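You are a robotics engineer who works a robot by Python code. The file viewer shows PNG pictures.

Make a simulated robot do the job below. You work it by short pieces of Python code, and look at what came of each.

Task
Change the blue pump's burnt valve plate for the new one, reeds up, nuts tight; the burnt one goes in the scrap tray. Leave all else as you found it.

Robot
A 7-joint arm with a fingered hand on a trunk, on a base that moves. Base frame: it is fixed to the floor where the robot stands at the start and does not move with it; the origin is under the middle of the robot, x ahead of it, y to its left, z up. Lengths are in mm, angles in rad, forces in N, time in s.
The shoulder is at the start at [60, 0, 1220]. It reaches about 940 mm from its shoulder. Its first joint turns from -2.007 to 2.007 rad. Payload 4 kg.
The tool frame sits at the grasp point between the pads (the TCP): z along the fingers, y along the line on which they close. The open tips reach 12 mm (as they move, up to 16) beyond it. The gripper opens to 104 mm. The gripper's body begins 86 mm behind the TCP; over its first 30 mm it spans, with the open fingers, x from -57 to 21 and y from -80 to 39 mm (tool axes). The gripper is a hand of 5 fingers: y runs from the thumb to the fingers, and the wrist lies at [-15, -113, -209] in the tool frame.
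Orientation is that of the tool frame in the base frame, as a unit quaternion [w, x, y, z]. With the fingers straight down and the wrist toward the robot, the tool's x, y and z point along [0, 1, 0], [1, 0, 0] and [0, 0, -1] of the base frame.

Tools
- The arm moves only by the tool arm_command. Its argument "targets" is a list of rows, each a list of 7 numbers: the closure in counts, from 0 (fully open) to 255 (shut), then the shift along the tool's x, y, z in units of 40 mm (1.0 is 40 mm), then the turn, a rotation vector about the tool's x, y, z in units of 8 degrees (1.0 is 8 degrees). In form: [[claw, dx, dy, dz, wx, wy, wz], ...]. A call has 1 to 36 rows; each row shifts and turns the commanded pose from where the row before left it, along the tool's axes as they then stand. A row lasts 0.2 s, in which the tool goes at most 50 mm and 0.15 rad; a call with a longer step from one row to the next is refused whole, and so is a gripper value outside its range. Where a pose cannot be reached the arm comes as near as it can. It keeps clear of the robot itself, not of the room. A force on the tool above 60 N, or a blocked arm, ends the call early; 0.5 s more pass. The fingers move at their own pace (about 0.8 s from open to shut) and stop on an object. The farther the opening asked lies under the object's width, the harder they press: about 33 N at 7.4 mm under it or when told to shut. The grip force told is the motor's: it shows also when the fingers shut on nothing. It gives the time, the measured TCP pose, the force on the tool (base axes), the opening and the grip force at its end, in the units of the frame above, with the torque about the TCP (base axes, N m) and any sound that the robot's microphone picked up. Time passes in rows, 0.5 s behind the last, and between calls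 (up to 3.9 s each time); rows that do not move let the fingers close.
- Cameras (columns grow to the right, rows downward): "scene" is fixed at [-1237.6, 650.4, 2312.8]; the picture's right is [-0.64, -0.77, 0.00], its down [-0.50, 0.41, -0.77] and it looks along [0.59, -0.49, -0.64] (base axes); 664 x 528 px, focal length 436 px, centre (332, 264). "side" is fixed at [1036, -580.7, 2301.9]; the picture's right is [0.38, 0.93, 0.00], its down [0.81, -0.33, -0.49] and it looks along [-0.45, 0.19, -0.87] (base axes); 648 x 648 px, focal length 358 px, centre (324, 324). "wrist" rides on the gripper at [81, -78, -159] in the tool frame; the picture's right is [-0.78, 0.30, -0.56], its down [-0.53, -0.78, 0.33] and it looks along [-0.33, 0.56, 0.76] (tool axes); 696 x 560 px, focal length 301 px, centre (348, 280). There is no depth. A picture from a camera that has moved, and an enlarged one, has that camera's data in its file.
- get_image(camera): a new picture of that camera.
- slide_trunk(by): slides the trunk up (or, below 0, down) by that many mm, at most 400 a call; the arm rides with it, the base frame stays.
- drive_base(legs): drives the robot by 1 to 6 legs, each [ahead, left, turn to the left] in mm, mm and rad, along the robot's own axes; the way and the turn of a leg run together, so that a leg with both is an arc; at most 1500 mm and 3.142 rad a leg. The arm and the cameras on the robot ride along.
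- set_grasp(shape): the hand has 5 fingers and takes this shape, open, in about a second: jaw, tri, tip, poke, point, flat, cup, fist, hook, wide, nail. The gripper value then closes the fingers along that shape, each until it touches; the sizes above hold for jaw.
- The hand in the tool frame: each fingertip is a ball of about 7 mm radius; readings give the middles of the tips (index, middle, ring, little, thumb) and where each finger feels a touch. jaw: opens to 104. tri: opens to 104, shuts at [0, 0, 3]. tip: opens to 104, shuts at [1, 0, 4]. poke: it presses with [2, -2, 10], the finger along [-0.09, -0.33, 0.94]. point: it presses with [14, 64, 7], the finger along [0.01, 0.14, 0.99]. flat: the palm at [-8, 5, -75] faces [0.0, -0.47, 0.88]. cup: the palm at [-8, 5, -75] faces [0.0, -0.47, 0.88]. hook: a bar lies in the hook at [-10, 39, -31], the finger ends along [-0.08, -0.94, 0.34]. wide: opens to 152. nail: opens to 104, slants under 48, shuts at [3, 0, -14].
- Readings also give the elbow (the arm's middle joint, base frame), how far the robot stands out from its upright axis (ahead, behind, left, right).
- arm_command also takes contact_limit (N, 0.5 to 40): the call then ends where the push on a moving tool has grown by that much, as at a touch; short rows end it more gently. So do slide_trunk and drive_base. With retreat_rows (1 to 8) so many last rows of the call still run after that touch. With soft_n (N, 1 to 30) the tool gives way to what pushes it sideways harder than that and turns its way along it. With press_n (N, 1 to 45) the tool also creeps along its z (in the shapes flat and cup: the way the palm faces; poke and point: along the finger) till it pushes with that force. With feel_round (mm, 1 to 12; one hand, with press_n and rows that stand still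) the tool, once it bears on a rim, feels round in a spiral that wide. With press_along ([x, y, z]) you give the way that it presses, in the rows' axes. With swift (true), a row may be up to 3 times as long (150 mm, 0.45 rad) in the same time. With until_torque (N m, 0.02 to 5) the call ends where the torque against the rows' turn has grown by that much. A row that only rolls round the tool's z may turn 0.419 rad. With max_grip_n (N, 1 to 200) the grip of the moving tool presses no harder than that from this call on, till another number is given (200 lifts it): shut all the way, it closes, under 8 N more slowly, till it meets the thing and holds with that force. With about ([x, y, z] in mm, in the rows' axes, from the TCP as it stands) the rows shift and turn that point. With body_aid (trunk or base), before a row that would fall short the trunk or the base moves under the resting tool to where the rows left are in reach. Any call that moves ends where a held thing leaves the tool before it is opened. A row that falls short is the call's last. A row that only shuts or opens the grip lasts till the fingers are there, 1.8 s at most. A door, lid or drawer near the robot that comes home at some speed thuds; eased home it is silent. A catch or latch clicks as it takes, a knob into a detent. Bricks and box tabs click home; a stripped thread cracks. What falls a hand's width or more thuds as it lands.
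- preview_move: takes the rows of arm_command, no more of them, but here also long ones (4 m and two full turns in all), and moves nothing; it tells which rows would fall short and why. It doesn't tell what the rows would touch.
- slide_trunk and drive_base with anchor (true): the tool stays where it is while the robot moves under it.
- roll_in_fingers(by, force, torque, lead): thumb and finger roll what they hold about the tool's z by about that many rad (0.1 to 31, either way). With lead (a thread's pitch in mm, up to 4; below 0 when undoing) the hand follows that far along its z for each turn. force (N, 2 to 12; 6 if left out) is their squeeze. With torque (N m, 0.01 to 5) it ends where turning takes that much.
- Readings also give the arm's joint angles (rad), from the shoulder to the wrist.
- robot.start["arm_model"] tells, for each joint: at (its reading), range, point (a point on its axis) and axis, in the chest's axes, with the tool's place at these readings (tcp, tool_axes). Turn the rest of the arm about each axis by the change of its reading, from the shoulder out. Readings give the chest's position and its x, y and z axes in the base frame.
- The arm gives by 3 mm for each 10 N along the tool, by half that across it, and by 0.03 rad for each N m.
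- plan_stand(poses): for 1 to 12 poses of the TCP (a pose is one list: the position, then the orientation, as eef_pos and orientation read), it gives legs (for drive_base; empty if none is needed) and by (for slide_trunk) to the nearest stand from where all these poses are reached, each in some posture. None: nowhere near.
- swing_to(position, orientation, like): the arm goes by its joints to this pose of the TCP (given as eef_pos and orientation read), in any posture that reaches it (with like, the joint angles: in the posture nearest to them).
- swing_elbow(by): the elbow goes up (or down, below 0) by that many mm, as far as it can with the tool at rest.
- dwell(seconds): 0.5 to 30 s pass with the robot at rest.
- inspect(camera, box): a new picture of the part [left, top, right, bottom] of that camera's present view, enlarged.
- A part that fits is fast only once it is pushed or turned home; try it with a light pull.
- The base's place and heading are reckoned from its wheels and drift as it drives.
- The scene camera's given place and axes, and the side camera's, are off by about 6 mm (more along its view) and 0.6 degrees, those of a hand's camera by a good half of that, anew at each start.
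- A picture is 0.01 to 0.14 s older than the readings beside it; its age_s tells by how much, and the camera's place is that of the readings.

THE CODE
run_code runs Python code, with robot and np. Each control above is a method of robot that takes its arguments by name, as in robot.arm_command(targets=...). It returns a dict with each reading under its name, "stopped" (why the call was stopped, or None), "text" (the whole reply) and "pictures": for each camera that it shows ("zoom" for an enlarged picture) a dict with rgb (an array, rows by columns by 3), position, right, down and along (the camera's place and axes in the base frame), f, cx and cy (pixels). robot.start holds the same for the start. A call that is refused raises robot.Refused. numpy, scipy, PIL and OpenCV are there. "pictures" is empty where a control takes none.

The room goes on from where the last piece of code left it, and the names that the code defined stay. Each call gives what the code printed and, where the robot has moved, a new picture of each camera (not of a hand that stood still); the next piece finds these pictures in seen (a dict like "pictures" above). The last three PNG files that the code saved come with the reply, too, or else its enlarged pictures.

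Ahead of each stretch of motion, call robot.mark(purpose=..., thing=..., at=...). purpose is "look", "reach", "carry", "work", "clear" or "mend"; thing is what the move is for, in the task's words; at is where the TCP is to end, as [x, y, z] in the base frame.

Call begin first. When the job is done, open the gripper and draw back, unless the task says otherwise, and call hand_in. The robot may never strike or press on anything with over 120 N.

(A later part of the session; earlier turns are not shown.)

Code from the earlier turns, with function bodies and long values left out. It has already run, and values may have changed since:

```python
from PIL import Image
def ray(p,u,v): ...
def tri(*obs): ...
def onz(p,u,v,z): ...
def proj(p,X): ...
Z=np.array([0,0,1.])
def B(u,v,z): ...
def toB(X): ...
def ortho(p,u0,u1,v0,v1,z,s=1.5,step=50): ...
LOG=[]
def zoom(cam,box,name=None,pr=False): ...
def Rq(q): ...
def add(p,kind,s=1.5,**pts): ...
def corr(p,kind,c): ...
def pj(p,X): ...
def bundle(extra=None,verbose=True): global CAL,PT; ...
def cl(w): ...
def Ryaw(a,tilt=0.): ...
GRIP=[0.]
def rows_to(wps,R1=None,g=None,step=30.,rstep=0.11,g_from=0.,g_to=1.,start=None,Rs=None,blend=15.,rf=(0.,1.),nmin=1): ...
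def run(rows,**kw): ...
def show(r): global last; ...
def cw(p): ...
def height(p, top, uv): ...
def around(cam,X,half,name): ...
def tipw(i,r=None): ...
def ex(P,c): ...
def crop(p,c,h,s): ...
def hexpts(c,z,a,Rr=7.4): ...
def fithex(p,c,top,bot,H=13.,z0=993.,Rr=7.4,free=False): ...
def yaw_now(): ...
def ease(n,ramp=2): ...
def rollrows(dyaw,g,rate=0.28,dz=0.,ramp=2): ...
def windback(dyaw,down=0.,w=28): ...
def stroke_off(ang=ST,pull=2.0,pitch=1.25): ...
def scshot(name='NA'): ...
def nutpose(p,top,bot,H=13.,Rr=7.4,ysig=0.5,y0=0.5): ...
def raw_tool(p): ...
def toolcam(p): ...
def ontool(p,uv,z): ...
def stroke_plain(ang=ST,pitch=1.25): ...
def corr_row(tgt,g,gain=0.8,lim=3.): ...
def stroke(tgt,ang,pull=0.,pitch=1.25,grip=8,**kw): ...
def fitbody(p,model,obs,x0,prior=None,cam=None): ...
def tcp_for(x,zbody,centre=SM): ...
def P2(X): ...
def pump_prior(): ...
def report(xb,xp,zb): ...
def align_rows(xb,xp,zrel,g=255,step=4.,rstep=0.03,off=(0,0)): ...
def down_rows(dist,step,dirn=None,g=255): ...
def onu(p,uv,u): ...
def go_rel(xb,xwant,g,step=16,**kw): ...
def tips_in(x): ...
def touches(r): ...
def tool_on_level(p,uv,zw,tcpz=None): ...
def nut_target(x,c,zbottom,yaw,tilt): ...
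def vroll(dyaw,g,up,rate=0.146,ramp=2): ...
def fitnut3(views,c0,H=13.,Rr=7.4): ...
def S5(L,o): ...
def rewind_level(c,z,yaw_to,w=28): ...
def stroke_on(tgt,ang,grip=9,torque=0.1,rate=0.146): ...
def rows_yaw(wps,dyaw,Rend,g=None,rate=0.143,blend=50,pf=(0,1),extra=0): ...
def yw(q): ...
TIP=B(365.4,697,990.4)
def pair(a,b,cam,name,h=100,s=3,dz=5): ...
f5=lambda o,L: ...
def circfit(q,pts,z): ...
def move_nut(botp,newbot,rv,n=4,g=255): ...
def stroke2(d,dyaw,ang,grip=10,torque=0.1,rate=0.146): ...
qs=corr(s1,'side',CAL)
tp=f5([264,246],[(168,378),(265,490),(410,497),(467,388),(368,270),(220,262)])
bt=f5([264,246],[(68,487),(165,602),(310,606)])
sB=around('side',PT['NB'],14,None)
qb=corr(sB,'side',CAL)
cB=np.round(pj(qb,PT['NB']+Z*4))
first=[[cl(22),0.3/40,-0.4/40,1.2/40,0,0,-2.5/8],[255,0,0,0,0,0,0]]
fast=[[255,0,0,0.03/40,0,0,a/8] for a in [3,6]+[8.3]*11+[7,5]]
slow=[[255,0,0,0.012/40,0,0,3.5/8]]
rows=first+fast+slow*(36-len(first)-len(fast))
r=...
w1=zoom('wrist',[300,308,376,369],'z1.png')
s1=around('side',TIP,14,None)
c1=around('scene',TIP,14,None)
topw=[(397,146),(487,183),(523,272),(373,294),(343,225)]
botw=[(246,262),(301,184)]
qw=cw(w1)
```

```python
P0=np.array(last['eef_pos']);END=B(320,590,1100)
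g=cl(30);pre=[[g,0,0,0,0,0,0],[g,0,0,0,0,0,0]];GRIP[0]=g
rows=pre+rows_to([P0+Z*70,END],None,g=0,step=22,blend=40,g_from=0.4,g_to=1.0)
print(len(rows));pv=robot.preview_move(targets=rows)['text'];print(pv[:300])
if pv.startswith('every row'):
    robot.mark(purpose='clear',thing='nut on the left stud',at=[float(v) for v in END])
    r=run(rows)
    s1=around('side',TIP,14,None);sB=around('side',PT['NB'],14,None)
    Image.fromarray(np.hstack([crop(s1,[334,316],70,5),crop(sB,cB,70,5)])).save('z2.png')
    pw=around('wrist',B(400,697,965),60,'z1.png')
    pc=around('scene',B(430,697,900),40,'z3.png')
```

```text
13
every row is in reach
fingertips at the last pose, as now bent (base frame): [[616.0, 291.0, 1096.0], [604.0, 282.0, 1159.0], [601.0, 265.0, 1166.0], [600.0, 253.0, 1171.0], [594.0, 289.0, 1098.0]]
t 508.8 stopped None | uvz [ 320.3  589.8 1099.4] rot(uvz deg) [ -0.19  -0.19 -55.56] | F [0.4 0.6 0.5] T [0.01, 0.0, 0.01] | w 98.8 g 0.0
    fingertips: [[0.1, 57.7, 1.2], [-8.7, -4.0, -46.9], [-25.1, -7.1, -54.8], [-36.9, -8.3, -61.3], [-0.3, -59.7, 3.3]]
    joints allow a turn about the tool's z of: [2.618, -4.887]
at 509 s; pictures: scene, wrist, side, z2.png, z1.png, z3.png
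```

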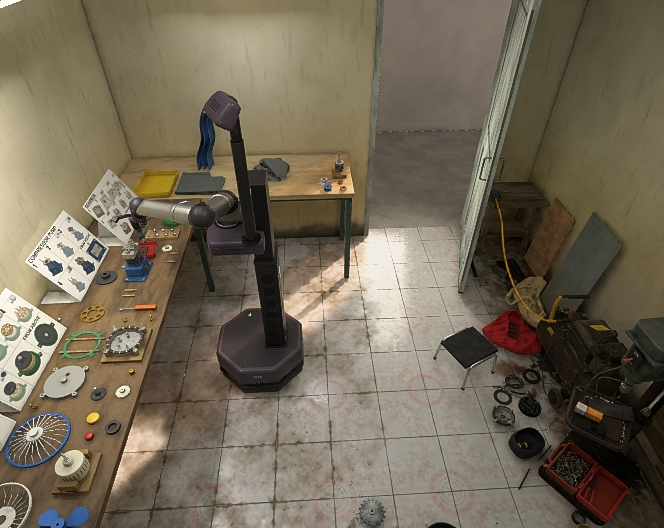

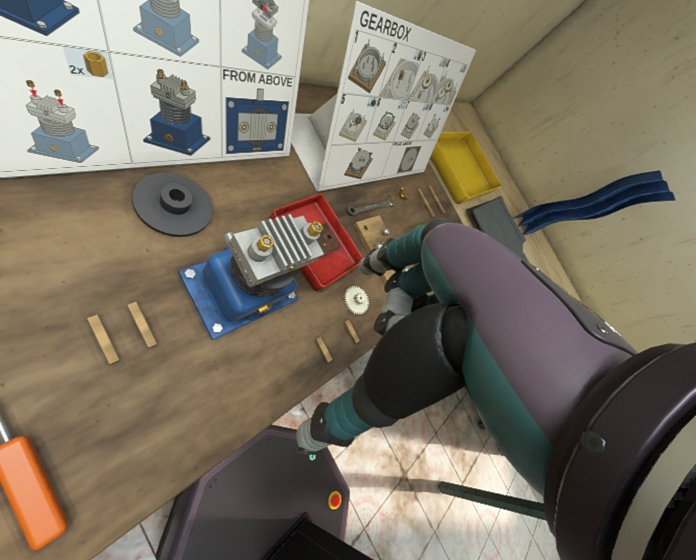

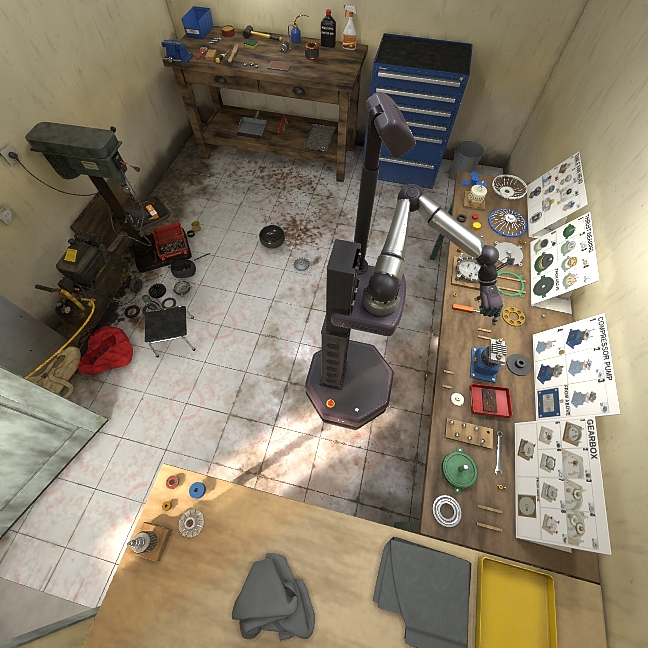

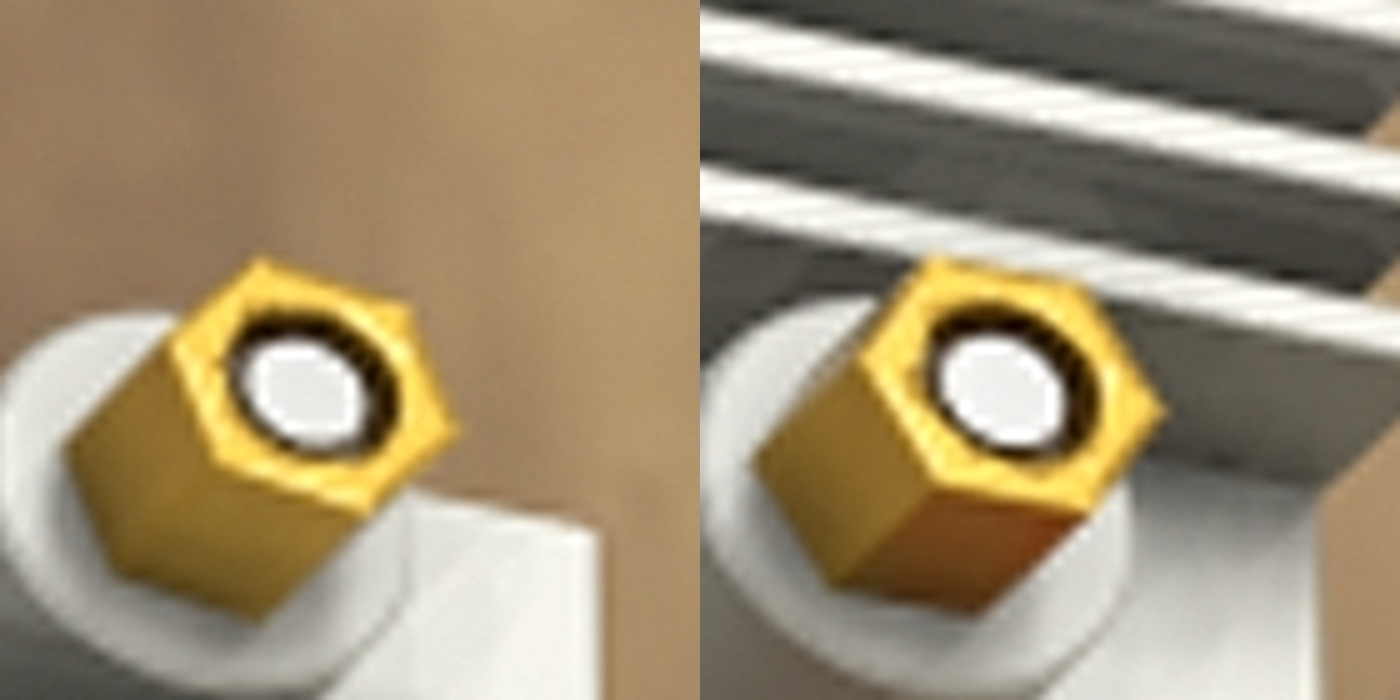

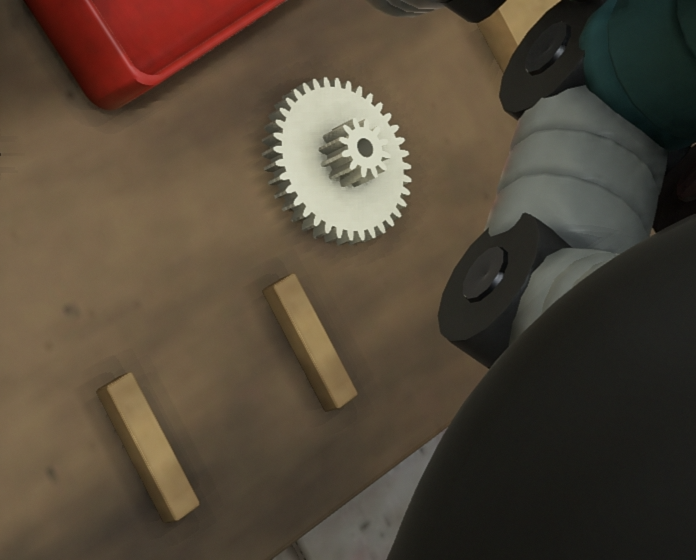

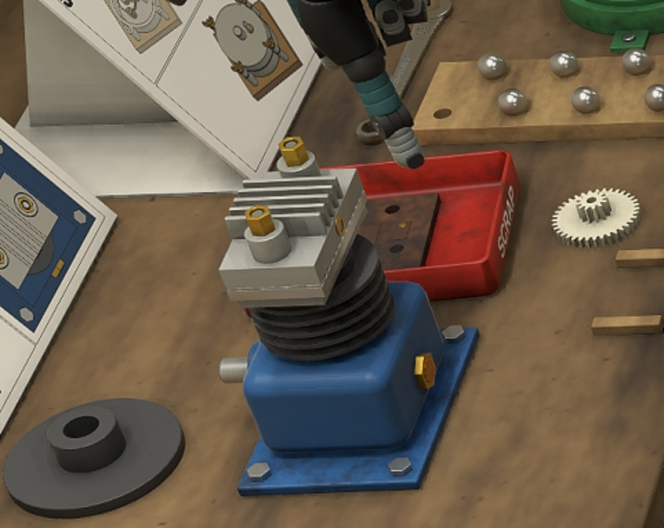

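```python
qs=corr(s1,'side',CAL);qb=corr(sB,'side',CAL)
print('left',fithex(qs,PT['NA'],f5([264,246],[(167,340),(215,463),(365,517),(463,432),(413,308),(262,257)]),f5([264,246],[(63,445),(112,572),(260,622)]),z0=991))
print('right',fithex(qb,PT['NB'],f5(cB-70,[(158,358),(235,485),(385,515),(467,410),(388,283),(232,255)]),f5(cB-70,[(52,460),(130,587),(275,616)]),z0=991))
pw=zoom('wrist',[215,195,345,300],'z1.png')
a=robot.start['pictures'];now={c:robot.get_image(camera=c)['pictures'][c] for c in('side','scene')}
def cr(p,b,s): return np.array(Image.fromarray(p['rgb']).crop(b).resize(((b[2]-b[0])*s,(b[3]-b[1])*s),Image.BICUBIC))
Image.fromarray(np.hstack([cr(a['side'],(410,140,630,600),3),cr(now['side'],(410,140,630,600),3)])).save('z2.png')
Image.fromarray(np.hstack([cr(a['scene'],(0,150,240,528),3),cr(now['scene'],(0,150,240,528),3)])).save('z3.png')
```

```text
left (np.float64(991.48), np.float64(20.6), array([0., 0.]), np.float64(4.3))
right (np.float64(991.32), np.float64(30.9), array([0., 0.]), np.float64(3.0))
at 509 s; pictures: z1.png, z2.png, z3.png
```

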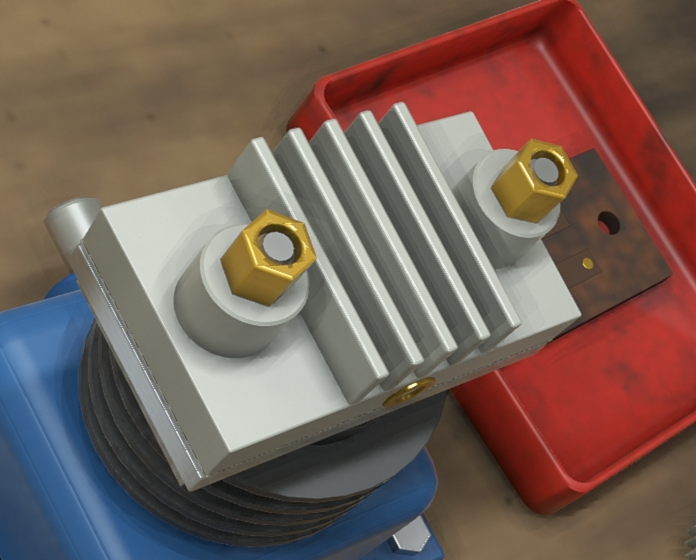

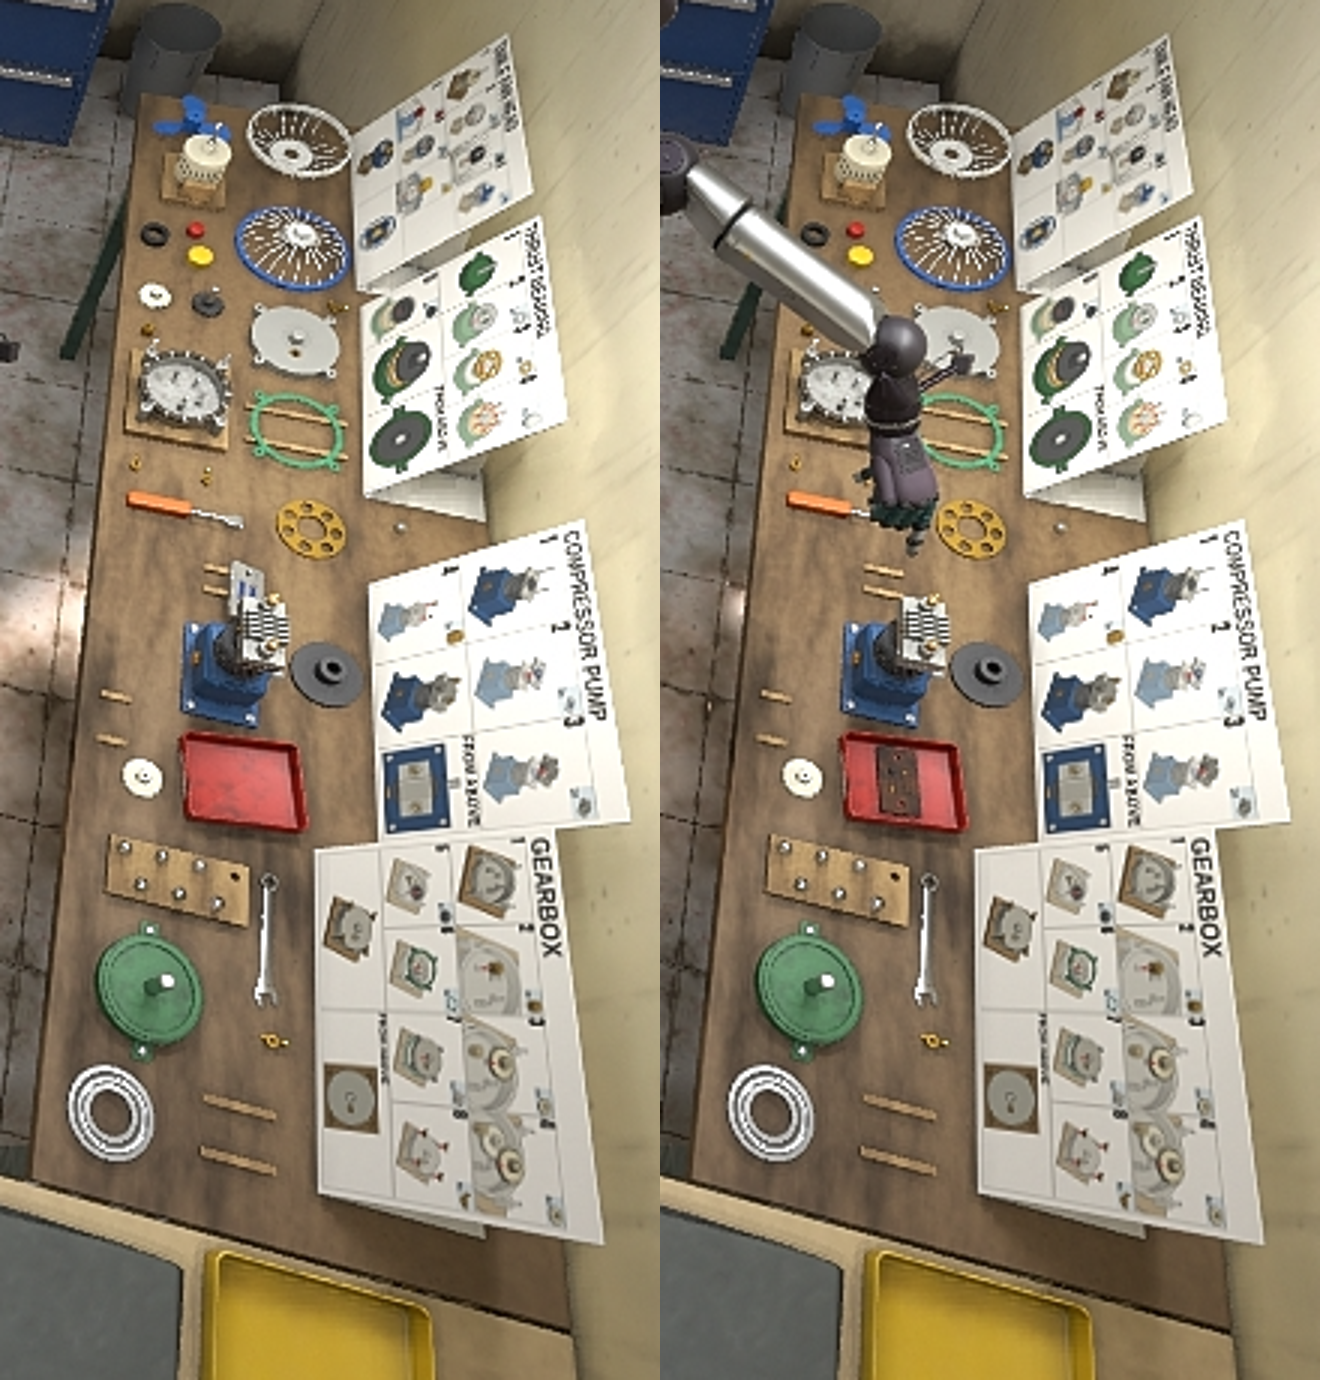

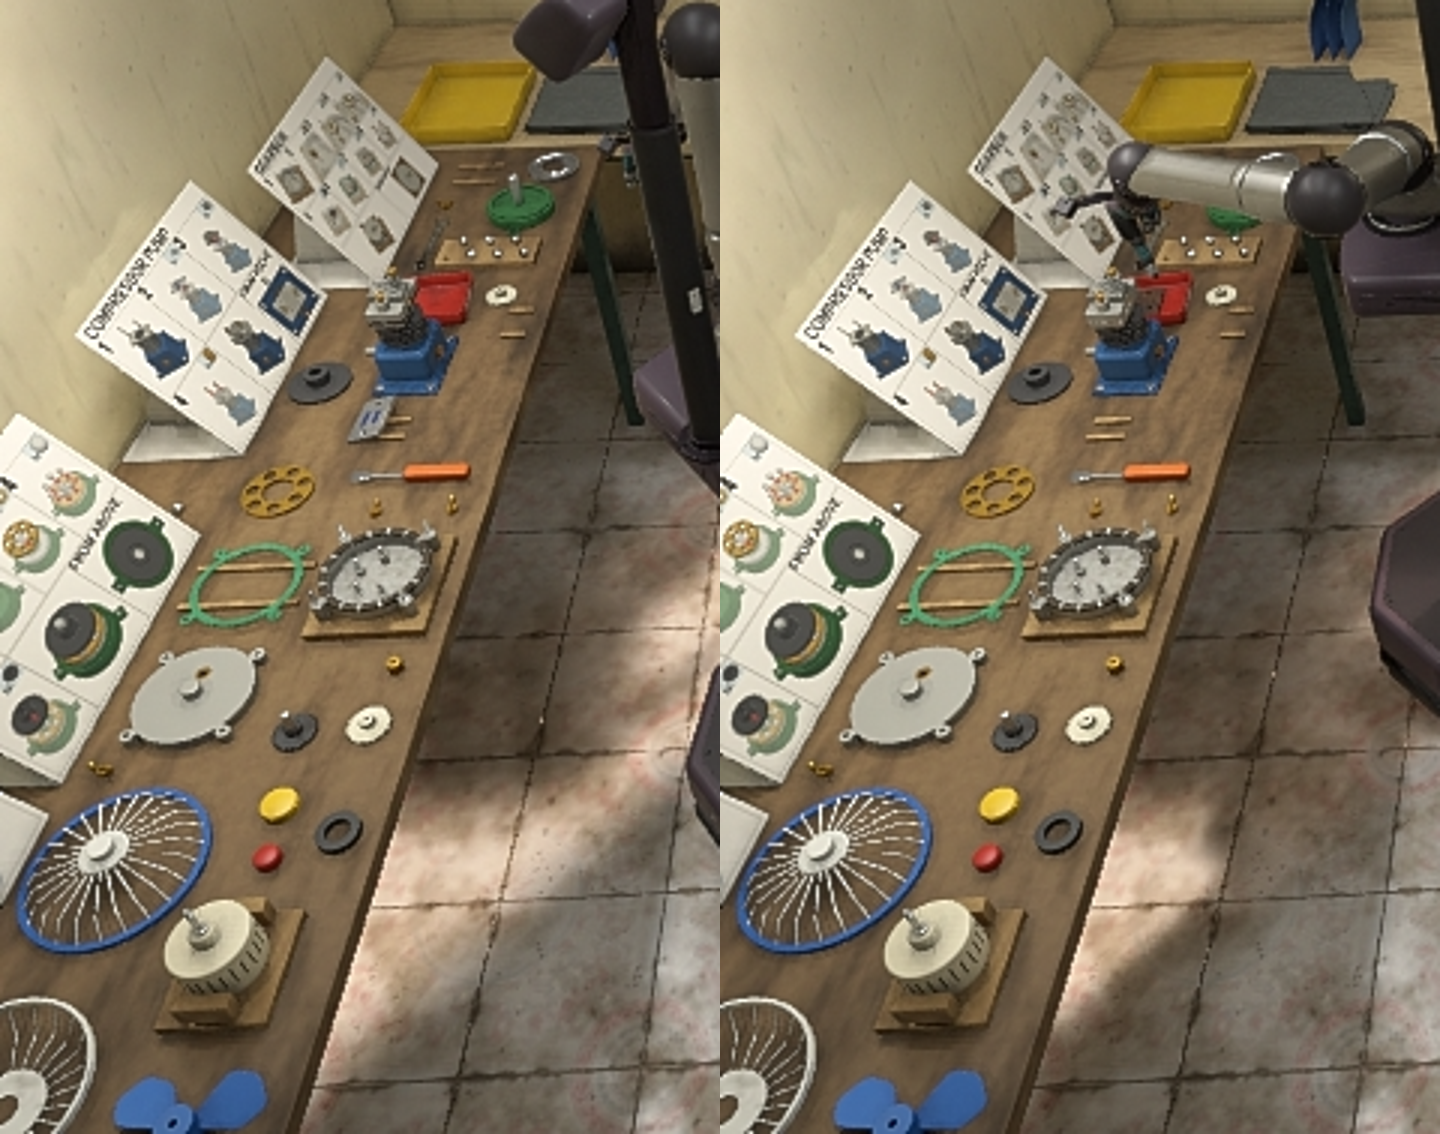

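Request:
hand_in()

```text
Handed in.
```

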